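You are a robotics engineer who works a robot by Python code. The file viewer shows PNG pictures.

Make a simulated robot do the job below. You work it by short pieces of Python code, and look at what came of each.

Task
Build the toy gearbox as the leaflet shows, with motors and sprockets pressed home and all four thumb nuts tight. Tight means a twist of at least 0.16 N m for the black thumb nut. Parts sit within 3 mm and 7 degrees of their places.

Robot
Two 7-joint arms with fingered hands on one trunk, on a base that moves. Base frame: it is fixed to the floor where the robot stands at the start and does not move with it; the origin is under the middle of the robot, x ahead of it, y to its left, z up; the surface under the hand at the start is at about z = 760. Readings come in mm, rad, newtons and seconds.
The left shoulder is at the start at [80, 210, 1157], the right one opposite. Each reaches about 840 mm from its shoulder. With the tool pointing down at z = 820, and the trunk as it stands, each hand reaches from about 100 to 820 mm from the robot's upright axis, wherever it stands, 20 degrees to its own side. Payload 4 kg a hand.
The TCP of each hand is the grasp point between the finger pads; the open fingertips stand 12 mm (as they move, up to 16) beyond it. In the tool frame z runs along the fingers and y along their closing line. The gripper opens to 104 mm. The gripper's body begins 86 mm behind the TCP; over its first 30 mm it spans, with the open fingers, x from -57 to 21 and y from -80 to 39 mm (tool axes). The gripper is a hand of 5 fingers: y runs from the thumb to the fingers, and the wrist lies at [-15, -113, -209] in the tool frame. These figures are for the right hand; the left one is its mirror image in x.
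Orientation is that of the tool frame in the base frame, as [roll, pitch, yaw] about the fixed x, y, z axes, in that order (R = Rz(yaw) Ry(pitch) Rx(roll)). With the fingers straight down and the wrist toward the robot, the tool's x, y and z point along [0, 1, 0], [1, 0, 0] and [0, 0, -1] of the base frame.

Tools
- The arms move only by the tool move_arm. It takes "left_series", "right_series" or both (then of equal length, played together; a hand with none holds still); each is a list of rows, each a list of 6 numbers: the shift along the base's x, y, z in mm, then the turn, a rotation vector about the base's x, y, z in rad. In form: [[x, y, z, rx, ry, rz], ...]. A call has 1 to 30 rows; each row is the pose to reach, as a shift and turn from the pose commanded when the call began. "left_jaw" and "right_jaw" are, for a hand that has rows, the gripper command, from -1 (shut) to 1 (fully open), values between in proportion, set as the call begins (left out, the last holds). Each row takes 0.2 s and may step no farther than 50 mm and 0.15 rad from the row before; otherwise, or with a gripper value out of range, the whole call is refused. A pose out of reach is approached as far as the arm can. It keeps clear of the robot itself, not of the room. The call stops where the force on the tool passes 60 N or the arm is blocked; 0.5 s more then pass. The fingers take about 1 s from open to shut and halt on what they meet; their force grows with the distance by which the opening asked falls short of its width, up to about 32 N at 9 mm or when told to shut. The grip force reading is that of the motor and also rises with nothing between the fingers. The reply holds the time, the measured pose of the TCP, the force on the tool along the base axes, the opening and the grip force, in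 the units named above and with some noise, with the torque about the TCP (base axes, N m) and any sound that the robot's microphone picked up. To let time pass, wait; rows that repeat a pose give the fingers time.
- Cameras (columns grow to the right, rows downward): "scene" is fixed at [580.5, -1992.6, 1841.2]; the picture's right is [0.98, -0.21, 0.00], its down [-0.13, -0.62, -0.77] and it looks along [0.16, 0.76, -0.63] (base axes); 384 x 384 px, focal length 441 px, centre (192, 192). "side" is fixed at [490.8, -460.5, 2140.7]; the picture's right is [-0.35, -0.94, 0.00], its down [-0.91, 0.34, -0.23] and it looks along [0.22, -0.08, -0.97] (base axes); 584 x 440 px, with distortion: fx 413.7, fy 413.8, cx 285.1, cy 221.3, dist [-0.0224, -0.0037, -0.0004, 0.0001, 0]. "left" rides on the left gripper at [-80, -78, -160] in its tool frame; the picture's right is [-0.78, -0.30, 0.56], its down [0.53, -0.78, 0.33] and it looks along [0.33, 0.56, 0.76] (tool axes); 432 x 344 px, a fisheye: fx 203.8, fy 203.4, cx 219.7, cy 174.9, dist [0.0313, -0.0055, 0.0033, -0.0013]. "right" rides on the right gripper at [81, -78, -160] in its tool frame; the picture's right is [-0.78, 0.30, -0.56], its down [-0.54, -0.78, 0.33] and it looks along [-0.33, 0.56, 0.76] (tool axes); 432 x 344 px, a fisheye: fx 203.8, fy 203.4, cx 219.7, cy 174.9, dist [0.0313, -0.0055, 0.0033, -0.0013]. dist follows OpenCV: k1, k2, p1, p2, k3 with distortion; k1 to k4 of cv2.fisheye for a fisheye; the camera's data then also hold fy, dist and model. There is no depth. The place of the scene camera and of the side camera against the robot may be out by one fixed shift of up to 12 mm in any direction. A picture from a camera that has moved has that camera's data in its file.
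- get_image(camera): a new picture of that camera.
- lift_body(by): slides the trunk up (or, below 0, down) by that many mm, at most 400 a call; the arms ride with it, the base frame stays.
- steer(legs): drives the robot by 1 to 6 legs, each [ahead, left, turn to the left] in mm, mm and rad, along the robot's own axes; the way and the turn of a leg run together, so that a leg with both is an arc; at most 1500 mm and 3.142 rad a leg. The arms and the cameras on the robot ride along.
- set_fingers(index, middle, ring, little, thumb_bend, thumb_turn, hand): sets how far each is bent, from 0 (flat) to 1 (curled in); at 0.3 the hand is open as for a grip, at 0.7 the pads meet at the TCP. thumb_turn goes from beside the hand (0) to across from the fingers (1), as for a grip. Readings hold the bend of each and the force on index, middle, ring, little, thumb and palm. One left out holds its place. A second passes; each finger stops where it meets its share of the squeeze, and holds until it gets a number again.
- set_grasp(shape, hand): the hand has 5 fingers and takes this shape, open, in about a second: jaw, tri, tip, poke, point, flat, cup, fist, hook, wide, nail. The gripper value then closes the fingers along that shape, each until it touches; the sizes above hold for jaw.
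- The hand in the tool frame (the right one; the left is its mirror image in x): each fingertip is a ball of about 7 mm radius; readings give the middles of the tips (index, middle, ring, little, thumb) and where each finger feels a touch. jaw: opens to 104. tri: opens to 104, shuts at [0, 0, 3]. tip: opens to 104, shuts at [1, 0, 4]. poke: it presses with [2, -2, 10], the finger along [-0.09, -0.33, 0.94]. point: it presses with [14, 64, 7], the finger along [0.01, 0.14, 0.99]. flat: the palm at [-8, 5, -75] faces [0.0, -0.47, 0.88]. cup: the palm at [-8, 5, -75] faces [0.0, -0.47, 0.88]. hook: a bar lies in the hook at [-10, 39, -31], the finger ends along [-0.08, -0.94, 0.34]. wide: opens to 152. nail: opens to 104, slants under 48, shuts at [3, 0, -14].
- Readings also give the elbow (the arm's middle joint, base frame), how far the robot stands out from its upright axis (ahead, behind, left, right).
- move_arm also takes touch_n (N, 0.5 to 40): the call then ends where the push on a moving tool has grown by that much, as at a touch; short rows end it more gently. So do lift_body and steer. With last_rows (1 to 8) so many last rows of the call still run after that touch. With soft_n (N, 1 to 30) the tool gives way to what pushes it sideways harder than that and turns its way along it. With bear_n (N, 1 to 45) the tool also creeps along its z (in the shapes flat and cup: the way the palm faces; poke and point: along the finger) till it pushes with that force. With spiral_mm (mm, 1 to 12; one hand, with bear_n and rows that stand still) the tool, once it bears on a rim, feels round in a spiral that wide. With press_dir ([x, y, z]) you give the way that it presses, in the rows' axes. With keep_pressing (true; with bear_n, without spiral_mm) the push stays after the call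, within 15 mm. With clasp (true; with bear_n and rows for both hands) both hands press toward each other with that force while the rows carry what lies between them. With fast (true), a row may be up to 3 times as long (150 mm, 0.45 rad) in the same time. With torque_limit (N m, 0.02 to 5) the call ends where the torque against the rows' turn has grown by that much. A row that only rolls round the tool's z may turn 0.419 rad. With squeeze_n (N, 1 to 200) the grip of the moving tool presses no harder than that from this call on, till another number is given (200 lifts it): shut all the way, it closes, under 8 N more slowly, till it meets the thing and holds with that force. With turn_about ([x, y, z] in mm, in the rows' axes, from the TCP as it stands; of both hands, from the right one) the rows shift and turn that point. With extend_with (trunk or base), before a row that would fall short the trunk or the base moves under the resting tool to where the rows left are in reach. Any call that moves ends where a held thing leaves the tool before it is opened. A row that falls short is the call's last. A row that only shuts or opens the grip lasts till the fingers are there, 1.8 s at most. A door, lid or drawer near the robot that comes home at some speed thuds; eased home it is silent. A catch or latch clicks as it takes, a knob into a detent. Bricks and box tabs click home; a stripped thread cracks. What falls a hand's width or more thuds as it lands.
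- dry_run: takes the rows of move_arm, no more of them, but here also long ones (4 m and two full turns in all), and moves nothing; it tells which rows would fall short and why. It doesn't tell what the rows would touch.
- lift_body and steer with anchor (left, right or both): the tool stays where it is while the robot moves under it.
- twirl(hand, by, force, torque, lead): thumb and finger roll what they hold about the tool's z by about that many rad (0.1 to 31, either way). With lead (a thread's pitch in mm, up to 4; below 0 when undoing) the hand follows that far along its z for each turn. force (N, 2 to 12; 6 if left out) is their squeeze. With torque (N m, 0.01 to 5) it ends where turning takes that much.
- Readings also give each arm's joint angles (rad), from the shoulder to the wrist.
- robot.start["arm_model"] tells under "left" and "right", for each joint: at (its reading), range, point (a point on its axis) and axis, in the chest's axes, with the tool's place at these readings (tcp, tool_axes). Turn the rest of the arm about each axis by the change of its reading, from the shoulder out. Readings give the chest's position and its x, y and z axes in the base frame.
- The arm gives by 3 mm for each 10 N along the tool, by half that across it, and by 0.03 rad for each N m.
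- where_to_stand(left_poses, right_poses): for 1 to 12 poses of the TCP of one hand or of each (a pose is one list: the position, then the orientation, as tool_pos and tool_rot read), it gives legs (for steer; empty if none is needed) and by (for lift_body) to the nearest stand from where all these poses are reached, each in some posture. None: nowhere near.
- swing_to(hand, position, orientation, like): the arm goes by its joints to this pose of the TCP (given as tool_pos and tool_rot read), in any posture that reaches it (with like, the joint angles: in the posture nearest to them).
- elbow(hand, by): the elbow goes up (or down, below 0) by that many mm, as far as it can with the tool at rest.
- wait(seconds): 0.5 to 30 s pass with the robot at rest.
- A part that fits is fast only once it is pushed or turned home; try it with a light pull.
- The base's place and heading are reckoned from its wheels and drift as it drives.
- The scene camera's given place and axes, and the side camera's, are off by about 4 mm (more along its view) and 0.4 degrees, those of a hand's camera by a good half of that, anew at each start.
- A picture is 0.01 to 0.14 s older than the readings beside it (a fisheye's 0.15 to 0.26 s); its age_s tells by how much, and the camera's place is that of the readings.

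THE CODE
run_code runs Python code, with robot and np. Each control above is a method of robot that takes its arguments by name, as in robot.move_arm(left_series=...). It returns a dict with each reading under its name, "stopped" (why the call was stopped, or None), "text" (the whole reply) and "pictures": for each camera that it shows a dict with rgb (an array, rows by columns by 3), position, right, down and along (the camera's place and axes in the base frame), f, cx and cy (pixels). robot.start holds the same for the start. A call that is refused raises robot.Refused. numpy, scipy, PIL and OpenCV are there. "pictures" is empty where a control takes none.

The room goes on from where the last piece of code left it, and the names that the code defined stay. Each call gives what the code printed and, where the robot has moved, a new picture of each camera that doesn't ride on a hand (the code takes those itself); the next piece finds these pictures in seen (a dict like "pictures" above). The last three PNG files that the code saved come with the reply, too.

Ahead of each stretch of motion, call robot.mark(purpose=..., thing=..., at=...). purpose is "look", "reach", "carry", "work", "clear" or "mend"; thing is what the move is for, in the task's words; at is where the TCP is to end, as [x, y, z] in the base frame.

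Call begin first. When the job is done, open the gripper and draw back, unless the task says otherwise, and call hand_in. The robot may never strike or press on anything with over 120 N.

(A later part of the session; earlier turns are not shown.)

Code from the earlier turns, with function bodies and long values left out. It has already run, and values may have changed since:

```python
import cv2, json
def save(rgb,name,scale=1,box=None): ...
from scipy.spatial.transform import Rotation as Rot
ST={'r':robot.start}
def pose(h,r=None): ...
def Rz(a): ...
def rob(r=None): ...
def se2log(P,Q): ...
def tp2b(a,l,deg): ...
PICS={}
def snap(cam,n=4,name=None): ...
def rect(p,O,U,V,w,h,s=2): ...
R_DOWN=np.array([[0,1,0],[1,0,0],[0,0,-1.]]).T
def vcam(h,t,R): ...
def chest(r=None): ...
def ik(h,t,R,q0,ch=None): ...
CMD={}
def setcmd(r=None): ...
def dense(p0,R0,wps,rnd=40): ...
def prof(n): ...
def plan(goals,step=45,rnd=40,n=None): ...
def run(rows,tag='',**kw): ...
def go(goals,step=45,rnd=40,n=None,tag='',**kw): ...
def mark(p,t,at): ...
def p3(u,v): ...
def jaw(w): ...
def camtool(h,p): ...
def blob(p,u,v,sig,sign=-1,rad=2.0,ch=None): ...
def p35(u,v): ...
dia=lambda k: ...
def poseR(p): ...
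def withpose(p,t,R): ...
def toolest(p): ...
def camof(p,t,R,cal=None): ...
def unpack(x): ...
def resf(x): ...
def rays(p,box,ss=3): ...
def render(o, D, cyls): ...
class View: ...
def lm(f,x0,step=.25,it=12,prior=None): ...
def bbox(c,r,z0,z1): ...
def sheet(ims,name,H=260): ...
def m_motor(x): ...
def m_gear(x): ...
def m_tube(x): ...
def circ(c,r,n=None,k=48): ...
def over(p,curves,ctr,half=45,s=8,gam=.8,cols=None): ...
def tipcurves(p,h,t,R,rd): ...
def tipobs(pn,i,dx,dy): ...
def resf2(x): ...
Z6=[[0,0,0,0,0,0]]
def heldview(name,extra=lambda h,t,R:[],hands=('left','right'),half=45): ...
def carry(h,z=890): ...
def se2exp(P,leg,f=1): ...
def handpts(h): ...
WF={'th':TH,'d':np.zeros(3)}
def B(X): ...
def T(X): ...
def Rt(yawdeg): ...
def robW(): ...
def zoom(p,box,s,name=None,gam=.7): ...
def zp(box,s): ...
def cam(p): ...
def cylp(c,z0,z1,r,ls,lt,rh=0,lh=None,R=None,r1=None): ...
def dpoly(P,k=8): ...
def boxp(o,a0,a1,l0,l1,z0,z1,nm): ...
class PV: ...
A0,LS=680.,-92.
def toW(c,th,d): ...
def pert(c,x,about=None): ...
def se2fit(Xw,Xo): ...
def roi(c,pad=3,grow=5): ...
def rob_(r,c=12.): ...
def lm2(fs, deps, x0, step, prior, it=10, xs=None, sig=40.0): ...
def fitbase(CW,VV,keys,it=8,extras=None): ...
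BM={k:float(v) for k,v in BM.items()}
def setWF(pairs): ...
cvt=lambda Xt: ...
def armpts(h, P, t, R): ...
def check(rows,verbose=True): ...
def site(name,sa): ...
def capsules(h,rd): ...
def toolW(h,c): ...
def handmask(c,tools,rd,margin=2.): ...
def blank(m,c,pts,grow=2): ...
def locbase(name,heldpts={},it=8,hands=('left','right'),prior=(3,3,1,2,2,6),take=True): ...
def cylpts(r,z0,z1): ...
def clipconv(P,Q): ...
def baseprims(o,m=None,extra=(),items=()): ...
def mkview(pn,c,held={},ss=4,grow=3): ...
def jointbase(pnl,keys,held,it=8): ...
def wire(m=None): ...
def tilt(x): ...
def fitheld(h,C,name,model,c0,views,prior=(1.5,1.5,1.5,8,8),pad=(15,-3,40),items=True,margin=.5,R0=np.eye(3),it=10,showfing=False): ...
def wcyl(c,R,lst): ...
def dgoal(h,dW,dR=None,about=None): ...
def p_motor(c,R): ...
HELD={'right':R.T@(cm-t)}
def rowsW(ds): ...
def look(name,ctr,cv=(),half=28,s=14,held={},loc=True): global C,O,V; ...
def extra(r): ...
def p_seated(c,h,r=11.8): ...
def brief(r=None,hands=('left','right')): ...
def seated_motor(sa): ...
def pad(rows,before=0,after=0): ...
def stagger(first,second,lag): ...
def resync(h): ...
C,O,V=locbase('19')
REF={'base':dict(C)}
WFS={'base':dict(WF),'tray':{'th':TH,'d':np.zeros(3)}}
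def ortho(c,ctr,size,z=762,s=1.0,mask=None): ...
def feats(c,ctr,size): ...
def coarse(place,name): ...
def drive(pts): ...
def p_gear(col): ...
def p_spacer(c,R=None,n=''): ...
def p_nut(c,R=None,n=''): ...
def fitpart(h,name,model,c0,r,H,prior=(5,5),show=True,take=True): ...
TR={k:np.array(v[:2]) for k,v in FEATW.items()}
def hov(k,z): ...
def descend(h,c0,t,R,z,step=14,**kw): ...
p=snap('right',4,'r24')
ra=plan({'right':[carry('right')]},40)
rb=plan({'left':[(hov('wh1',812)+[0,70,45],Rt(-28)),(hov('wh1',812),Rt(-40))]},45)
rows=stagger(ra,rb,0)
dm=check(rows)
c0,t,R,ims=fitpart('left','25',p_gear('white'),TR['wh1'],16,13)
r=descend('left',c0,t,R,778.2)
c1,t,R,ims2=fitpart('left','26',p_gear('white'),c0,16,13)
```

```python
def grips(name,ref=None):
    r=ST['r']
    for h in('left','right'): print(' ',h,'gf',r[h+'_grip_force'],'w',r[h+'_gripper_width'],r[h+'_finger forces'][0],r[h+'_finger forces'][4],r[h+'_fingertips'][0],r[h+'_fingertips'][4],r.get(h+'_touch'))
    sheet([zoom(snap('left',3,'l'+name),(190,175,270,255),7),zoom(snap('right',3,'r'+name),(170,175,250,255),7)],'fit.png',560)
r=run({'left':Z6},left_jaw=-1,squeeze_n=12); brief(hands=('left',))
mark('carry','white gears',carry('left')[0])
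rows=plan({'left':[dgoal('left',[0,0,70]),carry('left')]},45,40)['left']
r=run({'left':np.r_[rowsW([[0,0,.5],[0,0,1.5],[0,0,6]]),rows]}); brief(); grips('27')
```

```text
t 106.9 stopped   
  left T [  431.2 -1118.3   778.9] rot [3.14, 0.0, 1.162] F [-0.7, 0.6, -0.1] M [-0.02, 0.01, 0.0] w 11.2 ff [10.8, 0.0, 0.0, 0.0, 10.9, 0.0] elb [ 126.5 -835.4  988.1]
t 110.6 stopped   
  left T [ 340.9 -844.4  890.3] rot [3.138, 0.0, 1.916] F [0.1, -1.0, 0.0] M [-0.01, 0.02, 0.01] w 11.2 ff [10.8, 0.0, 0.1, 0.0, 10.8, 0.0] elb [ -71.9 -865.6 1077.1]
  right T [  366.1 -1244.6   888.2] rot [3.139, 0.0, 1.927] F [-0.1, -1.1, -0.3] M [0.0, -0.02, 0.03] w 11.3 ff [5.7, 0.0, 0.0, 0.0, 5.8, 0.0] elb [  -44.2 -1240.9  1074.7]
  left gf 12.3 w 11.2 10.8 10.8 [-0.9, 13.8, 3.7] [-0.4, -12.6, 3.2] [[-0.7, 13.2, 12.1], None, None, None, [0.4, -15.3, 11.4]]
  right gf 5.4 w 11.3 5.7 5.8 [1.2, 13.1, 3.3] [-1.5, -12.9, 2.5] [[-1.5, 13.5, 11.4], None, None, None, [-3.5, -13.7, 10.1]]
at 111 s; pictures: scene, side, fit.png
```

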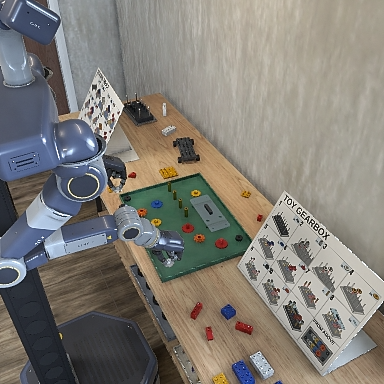

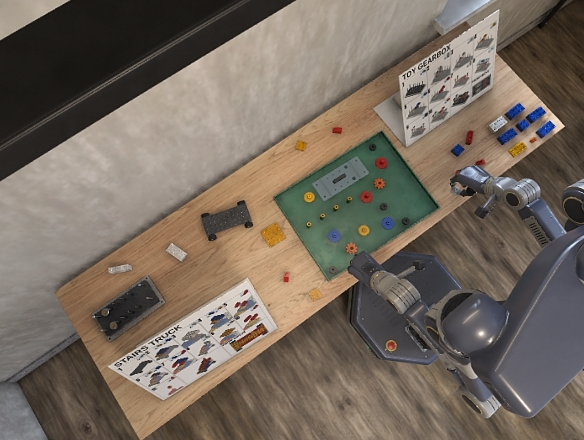

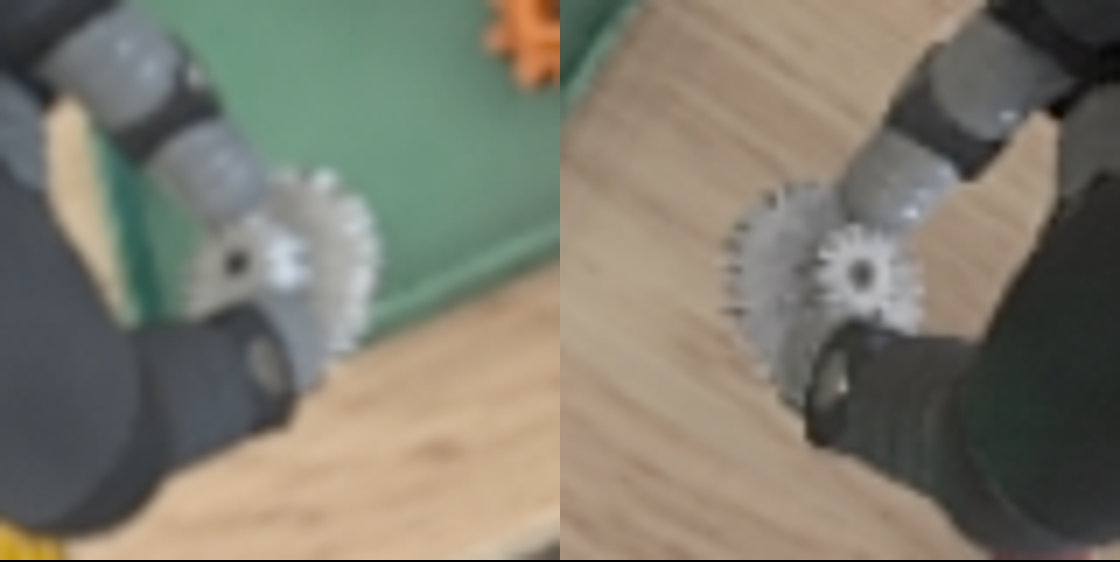

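```python
REFF={}
def coarse(place,name,maxd=130,strict=True):
    ctr,size={'tray':((560,-950),(520,900)),'base':((590,-170),(580,370))}[place]; A=[];Bq=[]
    refs=[REFF.setdefault((place,k,id(c)),None) or REFF.__setitem__((place,k,id(c)),feats(c,ctr,size)) or REFF[(place,k,id(c))] for k,c in REF[place].items()]
    for h in('left','right'):
        c=toW(cam(snap(h,3,h[0]+name)),WF['th'],WF['d']); P1,d1=feats(c,ctr,size)
        if d1 is None or len(d1)<3: continue
        for P0,d0 in refs:
            for a,b in cv2.BFMatcher().knnMatch(d1,d0,k=2):
                if a.distance<.8*b.distance and np.linalg.norm(P1[a.queryIdx]-P0[a.trainIdx])<maxd: A.append(P0[a.trainIdx]); Bq.append(P1[a.queryIdx])
    A=np.array(A);Bq=np.array(Bq); M,inl=cv2.estimateAffinePartial2D(A,Bq,method=cv2.RANSAC,ransacReprojThreshold=2.5,maxIters=5000); inl=inl.ravel()>0
    th,d=se2fit(A[inl],[B([*q,0]) for q in Bq[inl]]); scl=np.hypot(M[0,0],M[1,0]); print(' coarse',inl.sum(),'of',len(A),'scale',round(scl,4),'shift',(Bq-A)[inl].mean(0),'dth',round(np.degrees(th-WF['th']),2))
    ok=inl.sum()>=8 and abs(scl-1)<.03
    assert ok or not strict
    if ok: WF['th']=th; WF['d']=d; q=robW(); print(' robot at',q[:2],round(np.degrees(q[2]),1))
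    return ok
def switch(P_from,P_to):
    # re-express WF so that the pose P_from (old frame) reads P_to (new frame)
    Xo=B([P_from[0],P_from[1],0]); th=WF['th']+np.radians(P_from[2]-P_to[2]); WF['th']=th; WF['d']=Xo-Rz(th)@np.array([P_to[0],P_to[1],0])
WFS['tray']=dict(WF)
drive([(10,20,0)])
switch((474.7,317.6,-72.6),(521,312,-73.7)); q=robW(); print(q[:2],np.degrees(q[2]))
coarse('base','28',strict=False); save(PICS['l28']['rgb'],'l.png',2)
```

```text
t 116.5 None  odo [19.6 14.1] -0.4 w 11.2 11.3
[60.2 17.3] -1.4797697809852175
 coarse 18 of 56 scale 0.9914 shift [18.9  0.8] dth 1.13
 robot at [42.5 26.8] -2.6
at 116 s; pictures: scene, side, l.png
```

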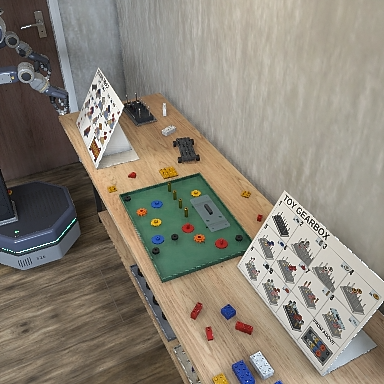

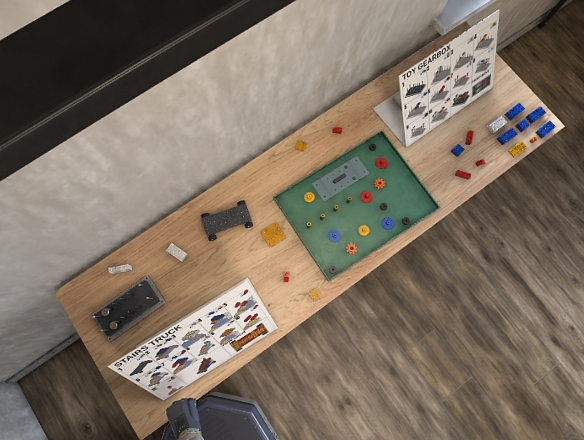

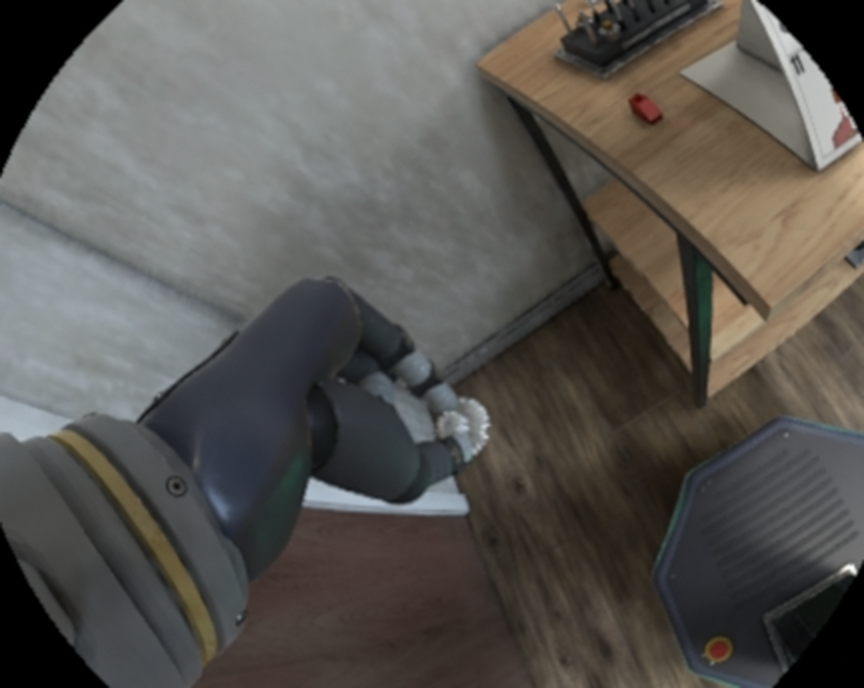

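```python
def arrive(name,held):
    global C,O,V
    coarse('base',name); C,O,V=locbase(name,held,take=False,prior=(4,4,1,2,2,12)); print(setWF([(C[h],O[h]) for h in C])[:,2]); q=robW(); print(' robot',q[:2],round(np.degrees(q[2]),1))
drive([(495,305,-73)])
HG=lambda r:{h:cylpts(r+2,0,17) for h in('left','right')}
arrive('29',HG(16)); grips('29b')
YAW={'right':-48,'left':-132}; SA={'right':1,'left':-1}
rows=plan({'right':[(B([590,-15,890]),Rt(-58)),(B(site('white',1)+[-5,25,82]),Rt(-50)),(B(site('white',1)+[0,0,45+15+7]),Rt(-50))]},40,40); check(rows)
```

```text
t 120.1 None  odo [491.  301.3] -73.7 w 11.2 11.3
 coarse 298 of 563 scale 1.0034 shift [-5.3 -7. ] dth -1.51
 robot at [486.  304.3] -72.2
 loc left [-0.  -0.1 -0.1 -1.1  0.2 -0. ] rms 6.0 sd [0.08, 0.23, 0.25]
 loc right [ 0.5  0.1 -1.1 -0.6  2.2 -4.4] rms 7.1 sd [0.12, 0.11, 0.14]
[0.1 1.1]
 robot [487.2 304.7] -72.3
  left gf 12.2 w 11.2 10.7 10.8 [-0.9, 13.8, 3.7] [-0.4, -12.6, 3.2] [[-0.5, 14.4, 11.7], None, None, None, [1.8, -14.9, 11.3]]
  right gf 5.8 w 11.3 5.5 5.6 [1.2, 13.1, 3.3] [-1.5, -12.9, 2.5] [[-0.8, 14.4, 10.5], None, None, None, [-3.6, -14.2, 9.9]]
right leaf/wall/table [ 32.7 127.6 170.6] ik 0.0 elbow [ 340.1   37.1 1015.6]
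arm-arm 28
at 120 s; pictures: scene, side, fit.png
```

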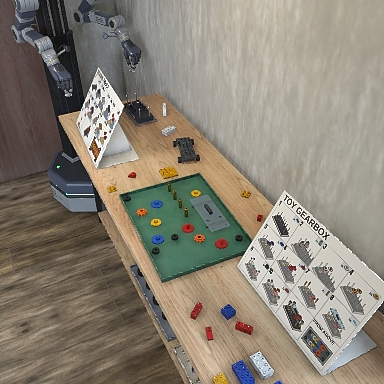

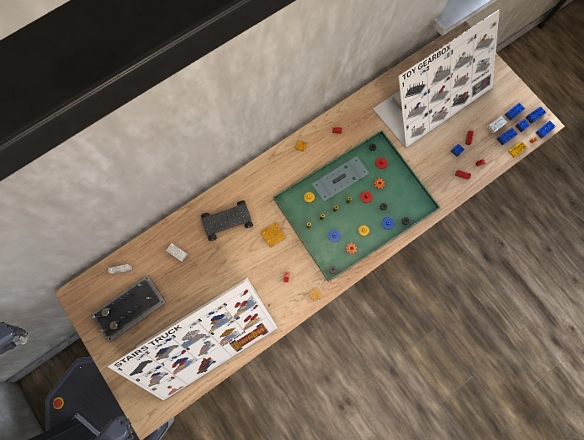

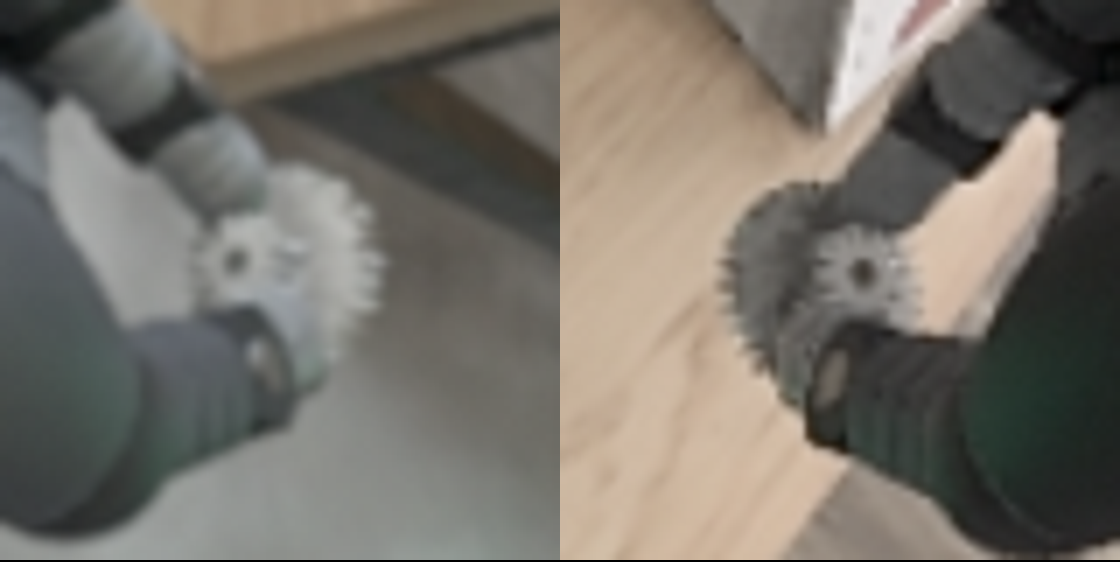

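```python
mark('carry','white gear',B(site('white',1)+[0,0,27]))
r=run(rows); brief(hands=('right',))
def measure(h,name,model,off,tgt,r_,H,prior=(1.5,1.5,1.2,5,5),take=True,R0=None,wires=None,half=30):
    global C,O,V
    hp=cylpts(r_+2,off[2]-H-2,off[2]+2); C,O,V=locbase(name,{h:hp},take=take); t,R=toolW(h,C[h])
    R0=R@np.diag([1,-1,-1.]) if R0 is None else R0
    cm,Rm,x,e,sd,ims=fitheld(h,C,name,model,t+R@np.array(off,float),('left','right'),prior=prior,pad=(r_+3,-3,H+3),margin=-1.2,R0=R0)
    HELD[h]=R.T@(cm-t); print(' off target',cm-tgt,'axis tilt deg',np.degrees(Rm[:2,2]),'in tool',HELD[h],'rms',np.round(e,1),'sd',sd[:3].round(2).tolist())
    cv=wcyl(cm,Rm,wires or [(r_,0),(r_,4),(1.9,H)])+[circ(tgt,2)]
    sheet([over(C[g],cv,cm+[0,0,3],half=half,s=13,gam=.6,cols=[(0,255,255)]*(len(cv)-1)+[(255,0,0)]) for g in C]+[cv2.resize(i,None,fx=1,fy=1) for i in ims[1::2]],'fit.png',640)
    return cm,Rm
tip=site('white',1)+[0,0,BM['za']]
cm,Rm=measure('right','30',p_gear('white'),[.8,0,15.5],tip,15.4,12.6)
```

```text
t 123.0 stopped   
  right T [ 706.3 -137.9  853.2] rot [3.14, -0.006, 1.001] F [0.4, -1.2, -0.4] M [0.0, -0.03, -0.03] w 10.5 ff [5.1, 0.0, 0.0, 0.0, 5.5, 0.0] elb [ 334.7   21.9 1020.2]
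 loc left [-1.4  0.1  0.3  0.  -0.4  0.8] rms 5.6 sd [0.1, 0.28, 0.31]
 loc right [-1.7 -0.4 -1.1  3.9 -1.5 -1.2] rms 5.5 sd [0.05, 0.06, 0.13]
 off target [ 0.5 -0.4  3.4] axis tilt deg [-0.4  1.3] in tool [ 0.6  0.  14.9] rms [3.6 7. ] sd [0.25, 0.48, 0.59]
at 123 s; pictures: scene, side, fit.png
```

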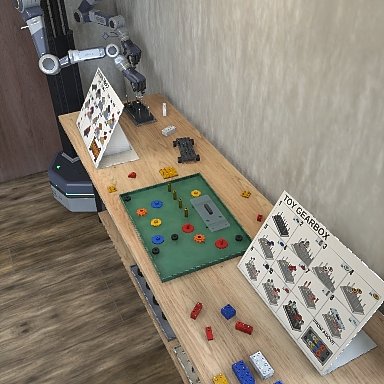

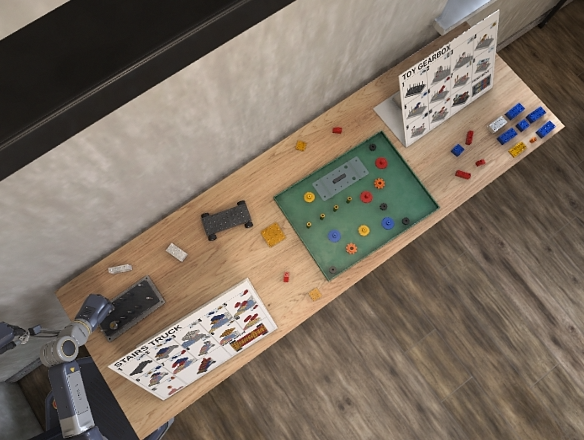

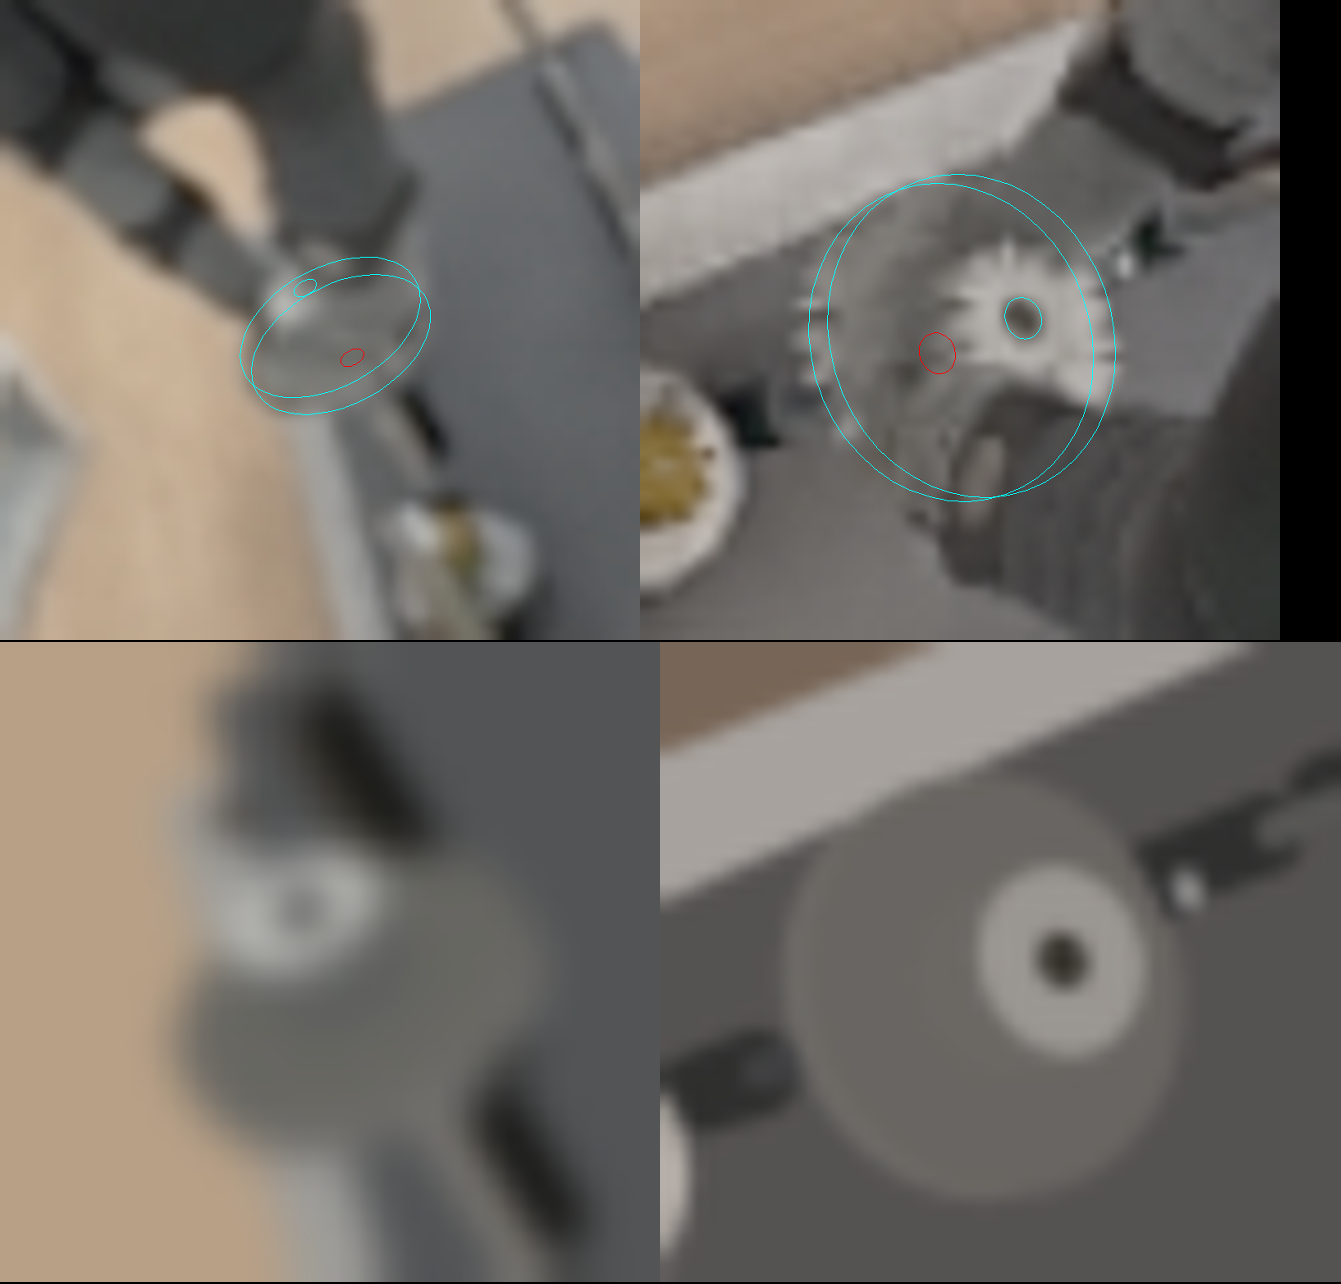

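```python
def slide(h,d,depth,first,touch=2.,slow=1.2,fast=4.5,end=1.5):
    zs=[]; z=0
    while z<depth-1e-6:
        z=min(depth,z+(slow if z<first+2.5 else end if z>depth-7 else fast)); zs.append(z)
    r=run({h:rowsW([[d[0],d[1],-z] for z in zs])},touch_n=touch); brief(hands=(h,)); return r
d=tip-cm; seat=site('white',1)+[0,0,BM['p0']]
r=slide('right',d,cm[2]-seat[2]+1,-d[2])
cm,Rm=measure('right','31',p_gear('white'),HELD['right'],seat,15.4,12.6)
```

```text
t 125.8 stopped stopped in row 12 (right hand): the force on the tool changed by as mu  
  right T [ 705.5 -136.5  828.3] rot [3.14, -0.006, 1.001] F [1.3, -2.1, -1.0] M [-0.01, 0.01, 0.01] w 9.5 ff [7.4, 0.0, 0.1, 0.1, 6.0, 0.0] elb [ 330.9   33.3 1014.6]
 loc left [-1.4 -0.6 -0.   1.3  0.1  0.9] rms 5.7 sd [0.1, 0.33, 0.38]
 loc right [-2.1 -0.5 -1.6 -2.6 -2.1 -5. ] rms 5.3 sd [0.06, 0.07, 0.16]
 off target [ 0.1  0.  10. ] axis tilt deg [ 0.1 -2.1] in tool [ 1.   0.4 14.9] rms [5.  7.2] sd [0.37, 0.63, 0.76]
at 126 s; pictures: scene, side, fit.png
```

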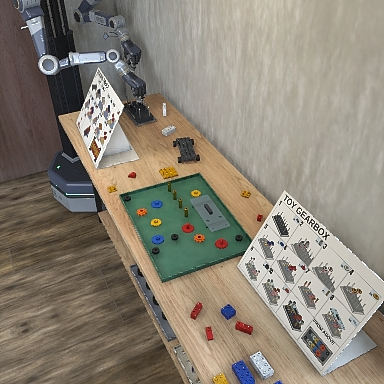

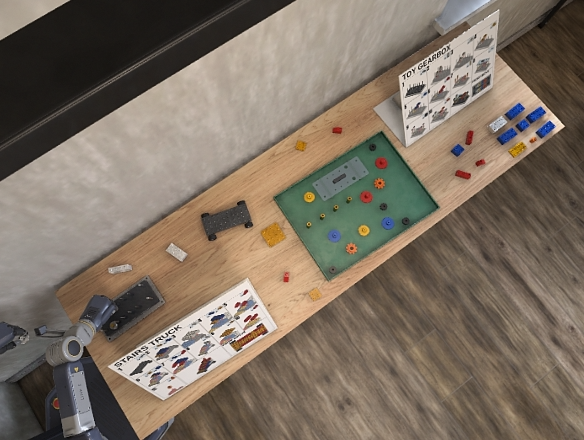

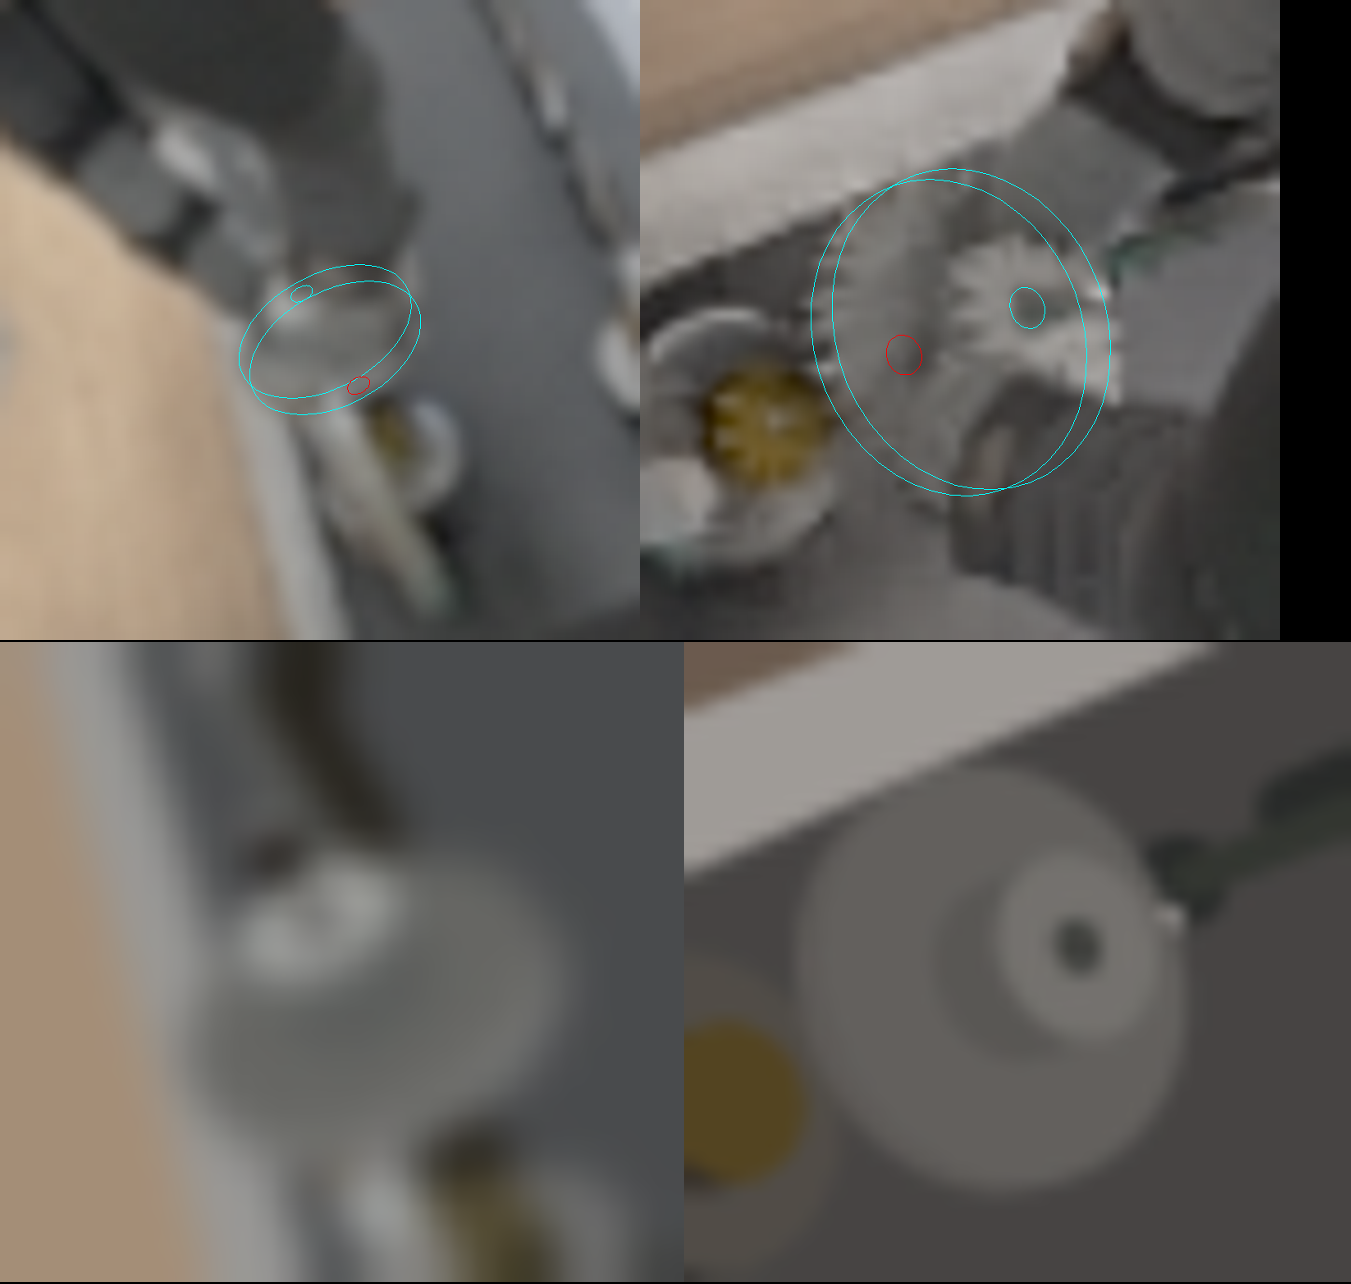

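```python
F=np.array(r['right_force']); print(F@Rz(WF['th']))
rows=np.array([[0,0,0,0,0,a] for a in (0,0,0,0,.025,.05,.075,.1,.1)],float)
r=run({'right':rows},bear_n=2.5); brief(hands=('right',)); extra(r)
cm,Rm=measure('right','32',p_gear('white'),HELD['right'],seat,15.4,12.6)
```

```text
[ 0.6 -2.4 -1. ]
t 128.2 stopped   
  right T [ 705.  -136.5  819.8] rot [-3.137, 0.0, 1.101] F [0.3, -2.0, 0.0] M [-0.02, 0.01, 0.04] w 8.6 ff [10.4, 0.0, 0.1, 0.0, 8.9, 0.0] elb [ 329.1   29.5 1018.9]
[]
 loc left [-1.3 -0.3  0.3  0.2 -0.5  3.2] rms 5.6 sd [0.1, 0.29, 0.33]
 loc right [-1.  -0.2 -0.6 -0.7  2.6 -5.1] rms 5.6 sd [0.06, 0.07, 0.14]
 off target [0.2 0.  4.1] axis tilt deg [ 1.2 -0.1] in tool [ 0.6  0.4 13.7] rms [6.2 7.8] sd [0.27, 0.62, 0.81]
at 128 s; pictures: scene, side, fit.png
```

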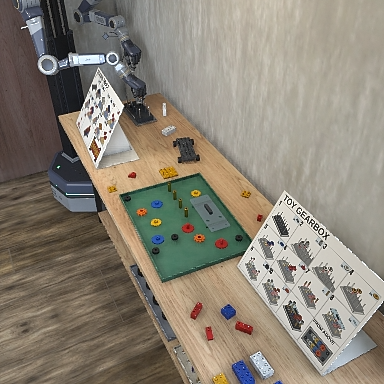

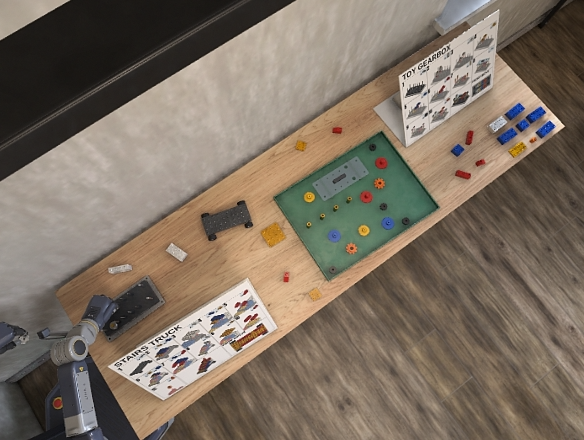

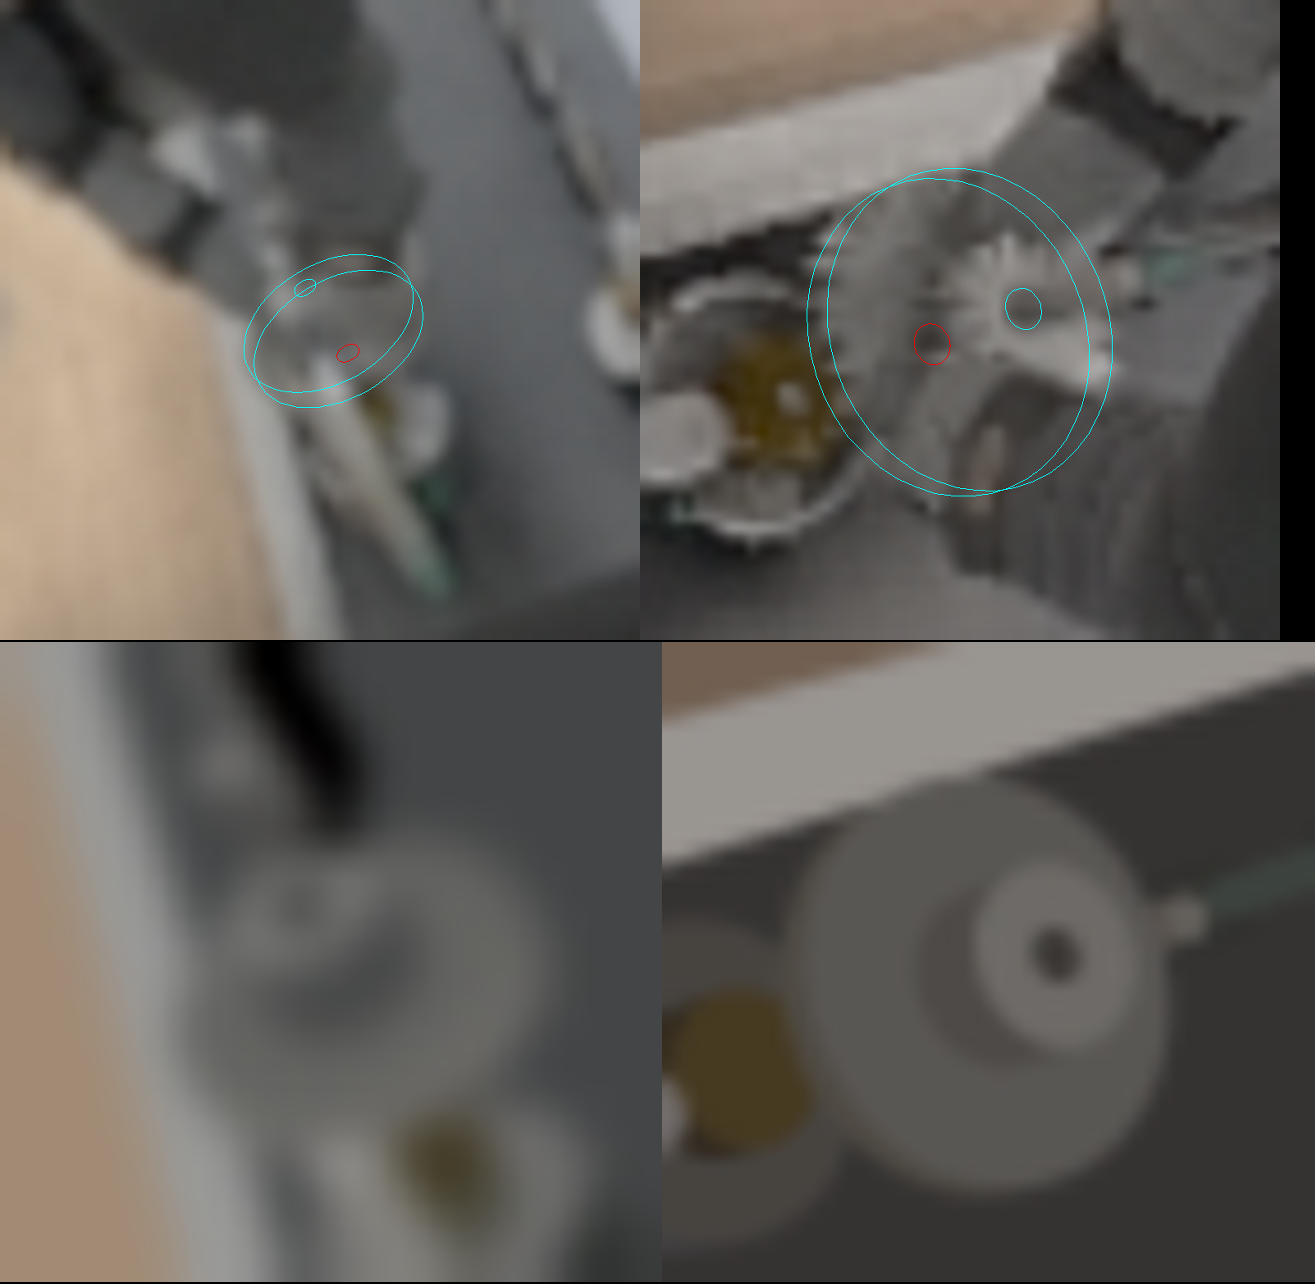

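```python
r=run({'right':rowsW([[0,-.2,-1.2],[0,-.4,-2.4],[0,-.4,-3.6],[0,-.4,-4.6]])},touch_n=3); brief(hands=('right',))
cm,Rm=measure('right','33',p_gear('white'),HELD['right'],seat,15.4,12.6); print(toolW('right',C['right'])[0])
```

```text
t 129.6 stopped stopped in row 4 (right hand): the force on the tool changed by as muc  
  right T [ 705.7 -137.1  819.8] rot [-3.137, -0.001, 1.098] F [0.5, -1.0, -0.2] M [0.0, -0.01, -0.03] w 8.0 ff [7.3, 0.0, 0.0, 0.1, 6.3, 0.0] elb [ 329.4   28.2 1018.6]
 loc left [-1.3 -0.6 -0.5  0.7 -2.6  0.3] rms 5.6 sd [0.11, 0.37, 0.36]
 loc right [-1.7 -0.1 -1.6 -4.8  0.1 -2.6] rms 5.6 sd [0.05, 0.06, 0.14]
 off target [-0.1  0.4  2.7] axis tilt deg [ 1.4 -1.2] in tool [ 1.2 -0.1 13.2] rms [6.4 7.8] sd [0.33, 0.63, 0.73]
[ 704.1 -137.1  816.9]
at 130 s; pictures: scene, side, fit.png
```

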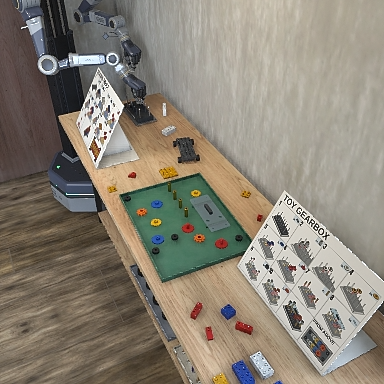

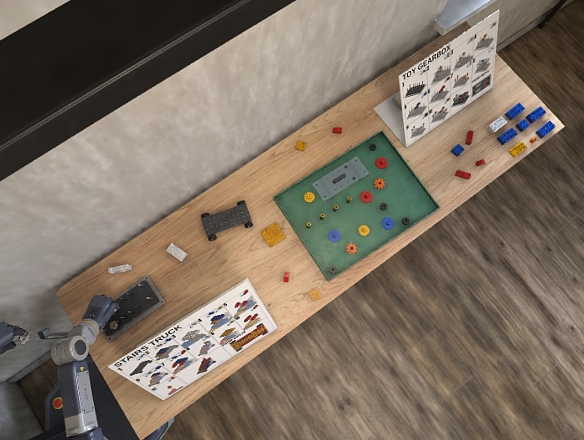

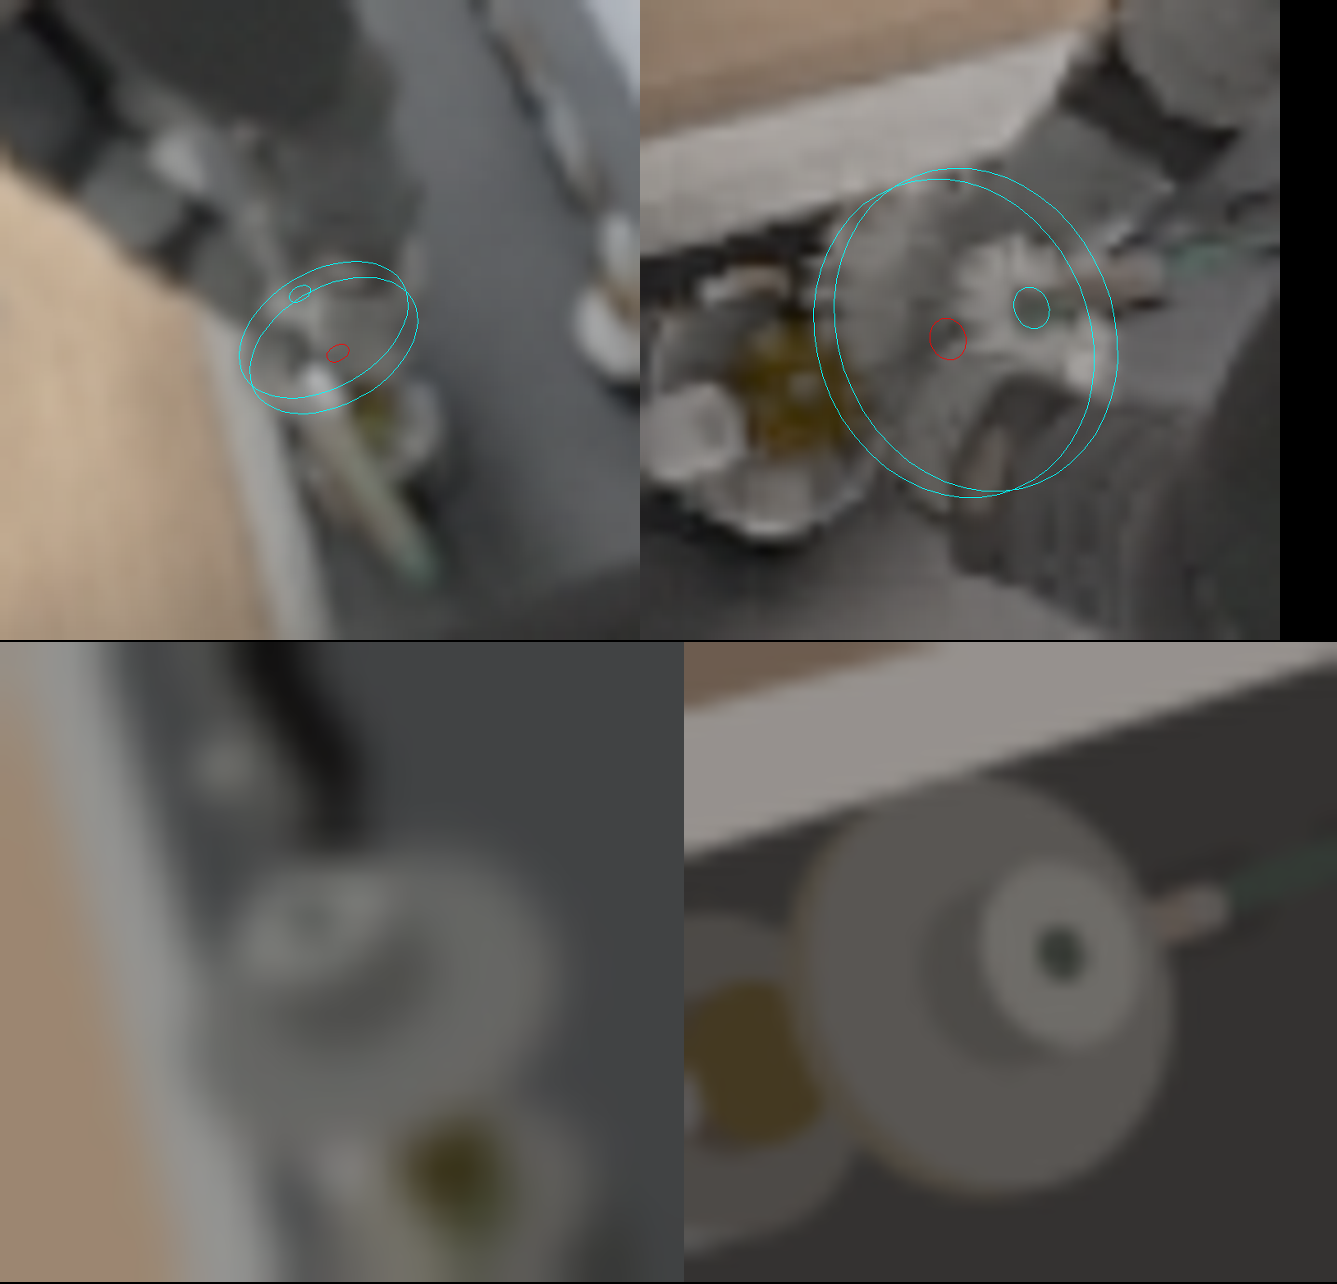

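```python
def release(h,w=22,up=45,dl=0):
    return run({h:rowsW([[0,0,0],[0,0,.5],[0,0,2]])},**{h+'_jaw':jaw(w)})
def swap(tgt,zhov,yawL,w=22,lag=6,thing='',jaws={}):
    t=T(CMD['right'][0]); yw=np.degrees(Rot.from_matrix(CMD['right'][1]@R_DOWN.T).as_rotvec()[2]-WF['th'])
    ra=plan({'right':[(B([t[0],t[1]+3,max(885,t[2]+45)]),Rt(yw)),(B([615,-5,893]),Rt(-62)),carry('right')]},45,36)
    ra['right']=np.r_[rowsW([[0,0,0],[0,0,.3],[0,0,1.5]]),ra['right']]
    rb=plan({'left':[(B([715,-20,892]),Rt((yawL-72)/2)),(B([tgt[0]+3,tgt[1]+22,zhov+16]),Rt(yawL)),(B([tgt[0],tgt[1],zhov]),Rt(yawL))]},42,36)
    for lg in range(lag,lag+9):
        rows=stagger(ra,rb,lg); dm=check(rows,False)
        if dm>22: break
    check(rows); assert dm>15 and len(rows['left'])<=30
    mark('carry',thing,B(tgt)); r=run(rows,right_jaw=jaw(w)); brief(); return r
def seated_gear(col,sa,dz=0):
    i=['white','yellow','blue','red'].index(col); s_=site(col,sa)+[0,0,BM['p%d'%i]+dz]; n=col+str(sa)
    pr=p_gear(col)(s_,n=n)
    if col!='red': pr=pr+cylp(site(col,sa),BM['p%d'%i]+dz+12.6,BM['za'],BM['ra'],'ax%d%d'%(sa,i),'axt')
    return pr
GEARS={}
_bp2=baseprims
def baseprims(o,m=None,extra=(),items=()):
    m=m or BM; out=_bp2(o,m,(),items)
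    if not GEARS and not LATE: return out+list(extra)
    its=[]
    for (col,sa),dz in GEARS.items():
        i=['white','yellow','blue','red'].index(col); c=np.array([A0+sa*m['row'],LS+m['x%d'%i],m['zt']]); z=m['p%d'%i]+dz; n=col+str(sa)
        pr=p_gear(col)(c+[0,0,z],n=n); its.append((z,pr[:2])); its.append((z+4.01,pr[2:]))
    for z,pr in sorted(its,key=lambda q:q[0]): out+=pr
    tall=[]
    for sa in(-1,1):
        for i,col in enumerate(['white','yellow','blue','red']):
            c=(A0+sa*m['row'],LS+m['x%d'%i],m['zt'])
            if (col,sa) in GEARS:
                if col!='red': tall.append((c,cylp(c,m['p%d'%i]+GEARS[col,sa]+12.6,m['za'],m['ra'],'ax%d%d'%(sa,i),'axt')))
                else: tall.append((c,p_gear(col)(np.array(c)+[0,0,m['p3']+GEARS[col,sa]],n=col+str(sa))[2:]))
            else: tall.append((c,cylp(c,m['p%d'%i],m['za'],m['ra'],'ax%d%d'%(sa,i),'axt')))
        for j,l in enumerate((0,m['st'])):
            c=(A0+sa*m['row'],LS+l,m['zt']); z0=0; pr=[]
            if ('sp',j,sa) in LATE: pr=p_spacer(c,n='sp%d%d'%(j,sa))[:2]; z0=38.5
            tall.append((c,pr+cylp(c,z0,m['zs']-7,m['rst'],'st%d%d'%(sa,j),'stt')+cylp(c,m['zs']-7,m['zs'],m['rst'],'sts%d%d'%(sa,j),'stt')))
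    for c,pr in sorted(tall,key=lambda q:-np.hypot(q[0][0]-o[0],q[0][1]-o[1])): out+=pr
    return out+list(extra)
LATE=set(); GEARS['white',1]=1.
tip=site('white',-1)+[0,0,BM['za']]
swap(tip,tip[2]+15+8,-132,thing='white gear')
cm,Rm=measure('left','34',p_gear('white'),[-.8,0,15.3],tip,15.4,12.6)
```

```text
left leaf/wall/table [105.3  50.8 171.3] ik 0.0 elbow [722.2 228.6 992.7]
right leaf/wall/table [ 37.3 123.2 173. ] ik 0.0 elbow [ 256.1  370.4 1075.5]
arm-arm 6
Traceback (most recent call last):
  File "code60", line 45, in <module>
    swap(tip,tip[2]+15+8,-132,thing='white gear')
    ~~~~^^^^^^^^^^^^^^^^^^^^^^^^^^^^^^^^^^^^^^^^^
  File "code60", line 12, in swap
    check(rows); assert dm>15 and len(rows['left'])<=30
                        ^^^^^^^^^^^^^^^^^^^^^^^^^^^^^^^
AssertionError
at 130 s; pictures: none, as the robot has not moved
```

```python
def yawof(h): return np.degrees(Rot.from_matrix(CMD[h][1]@R_DOWN.T).as_rotvec()[2]-WF['th'])
def rback():
    t=T(CMD['right'][0]); yw=yawof('right'); z=max(880,t[2]+40)
    return [(B([t[0],t[1]+3,z]),Rt(yw)),(B([t[0]-45,min(t[1]+70,-60),z+8]),Rt(min(yw,-52)*.5-27)),(B([585,-22,892]),Rt(-58)),carry('right')]
def swap(tgt,zhov,yawL,w=22,lag=7,thing='',go_=True):
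    ra=plan({'right':rback()},45,30); ra['right']=np.r_[rowsW([[0,0,0],[0,0,.3],[0,0,1.5]]),ra['right']]
    rb=plan({'left':[(B([710,-20,892]),Rt((yawL-72)/2)),(B([tgt[0]+3,tgt[1]+22,zhov+16]),Rt(yawL)),(B([tgt[0],tgt[1],zhov]),Rt(yawL))]},42,30)
    d0=check(ra,False)
    for lg in range(lag,lag+9):
        rows=stagger(ra,rb,lg); dm=check(rows,False)
        if dm>min(25,d0-1): break
    print('lag',lg,len(rows['left'])); check(rows); assert dm>15 and len(rows['left'])<=30
    if not go_: return rows
    mark('carry',thing,B(tgt)); r=run(rows,right_jaw=jaw(w)); brief(); return r
swap(tip,tip[2]+15+8,-132,thing='white gear')
cm,Rm=measure('left','34',p_gear('white'),[-.8,0,15.3],tip,15.4,12.6)
zoom(PICS['r34'],(75,15,175,110),12,'r.png')
```

```text
lag 8 20
left leaf/wall/table [104.7  50.8 171.3] ik 0.0 elbow [722.9 228.6 992.7]
right leaf/wall/table [ 29.3 123.2 172. ] ik 0.0 elbow [ 277.1  375.2 1075.5]
arm-arm 26
t 133.5 stopped stopped in row 15 (left hand): the held thing left the tool; the comma | HEARD thud, thud
  left T [717.6  -4.7 889.7] rot [-3.138, -0.003, 0.165] F [-0.4, -0.3, 0.3] M [-0.01, 0.01, -0.01] w 9.6 ff [0.0, 0.1, 0.0, 0.0, 0.0, 0.0] elb [699.  386.4 999.5]
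  right T [423.1 -23.3 888.9] rot [3.136, -0.001, 0.673] F [-0.3, 0.2, -0.7] M [-0.01, -0.02, 0.02] w 21.2 ff [0.0, 0.0, 0.0, 0.0, 0.1, 0.0] elb [ 287.1  367.8 1064.2]
 loc left [-2.2  0.9 -0.3 -0.2  0.6  1.4] rms 5.7 sd [0.07, 0.13, 0.19]
 loc right [-1.  -0.4 -1.7 -1.7  1.6 -0.6] rms 6.9 sd [0.1, 0.11, 0.14]
 off target [ 60.7 132.8  40.9] axis tilt deg [1.1 0.3] in tool [-0.1 -0.4 14.8] rms [4.4 5.7] sd [1.14, 1.1, 0.94]
at 134 s; pictures: scene, side, fit.png, r.png
```

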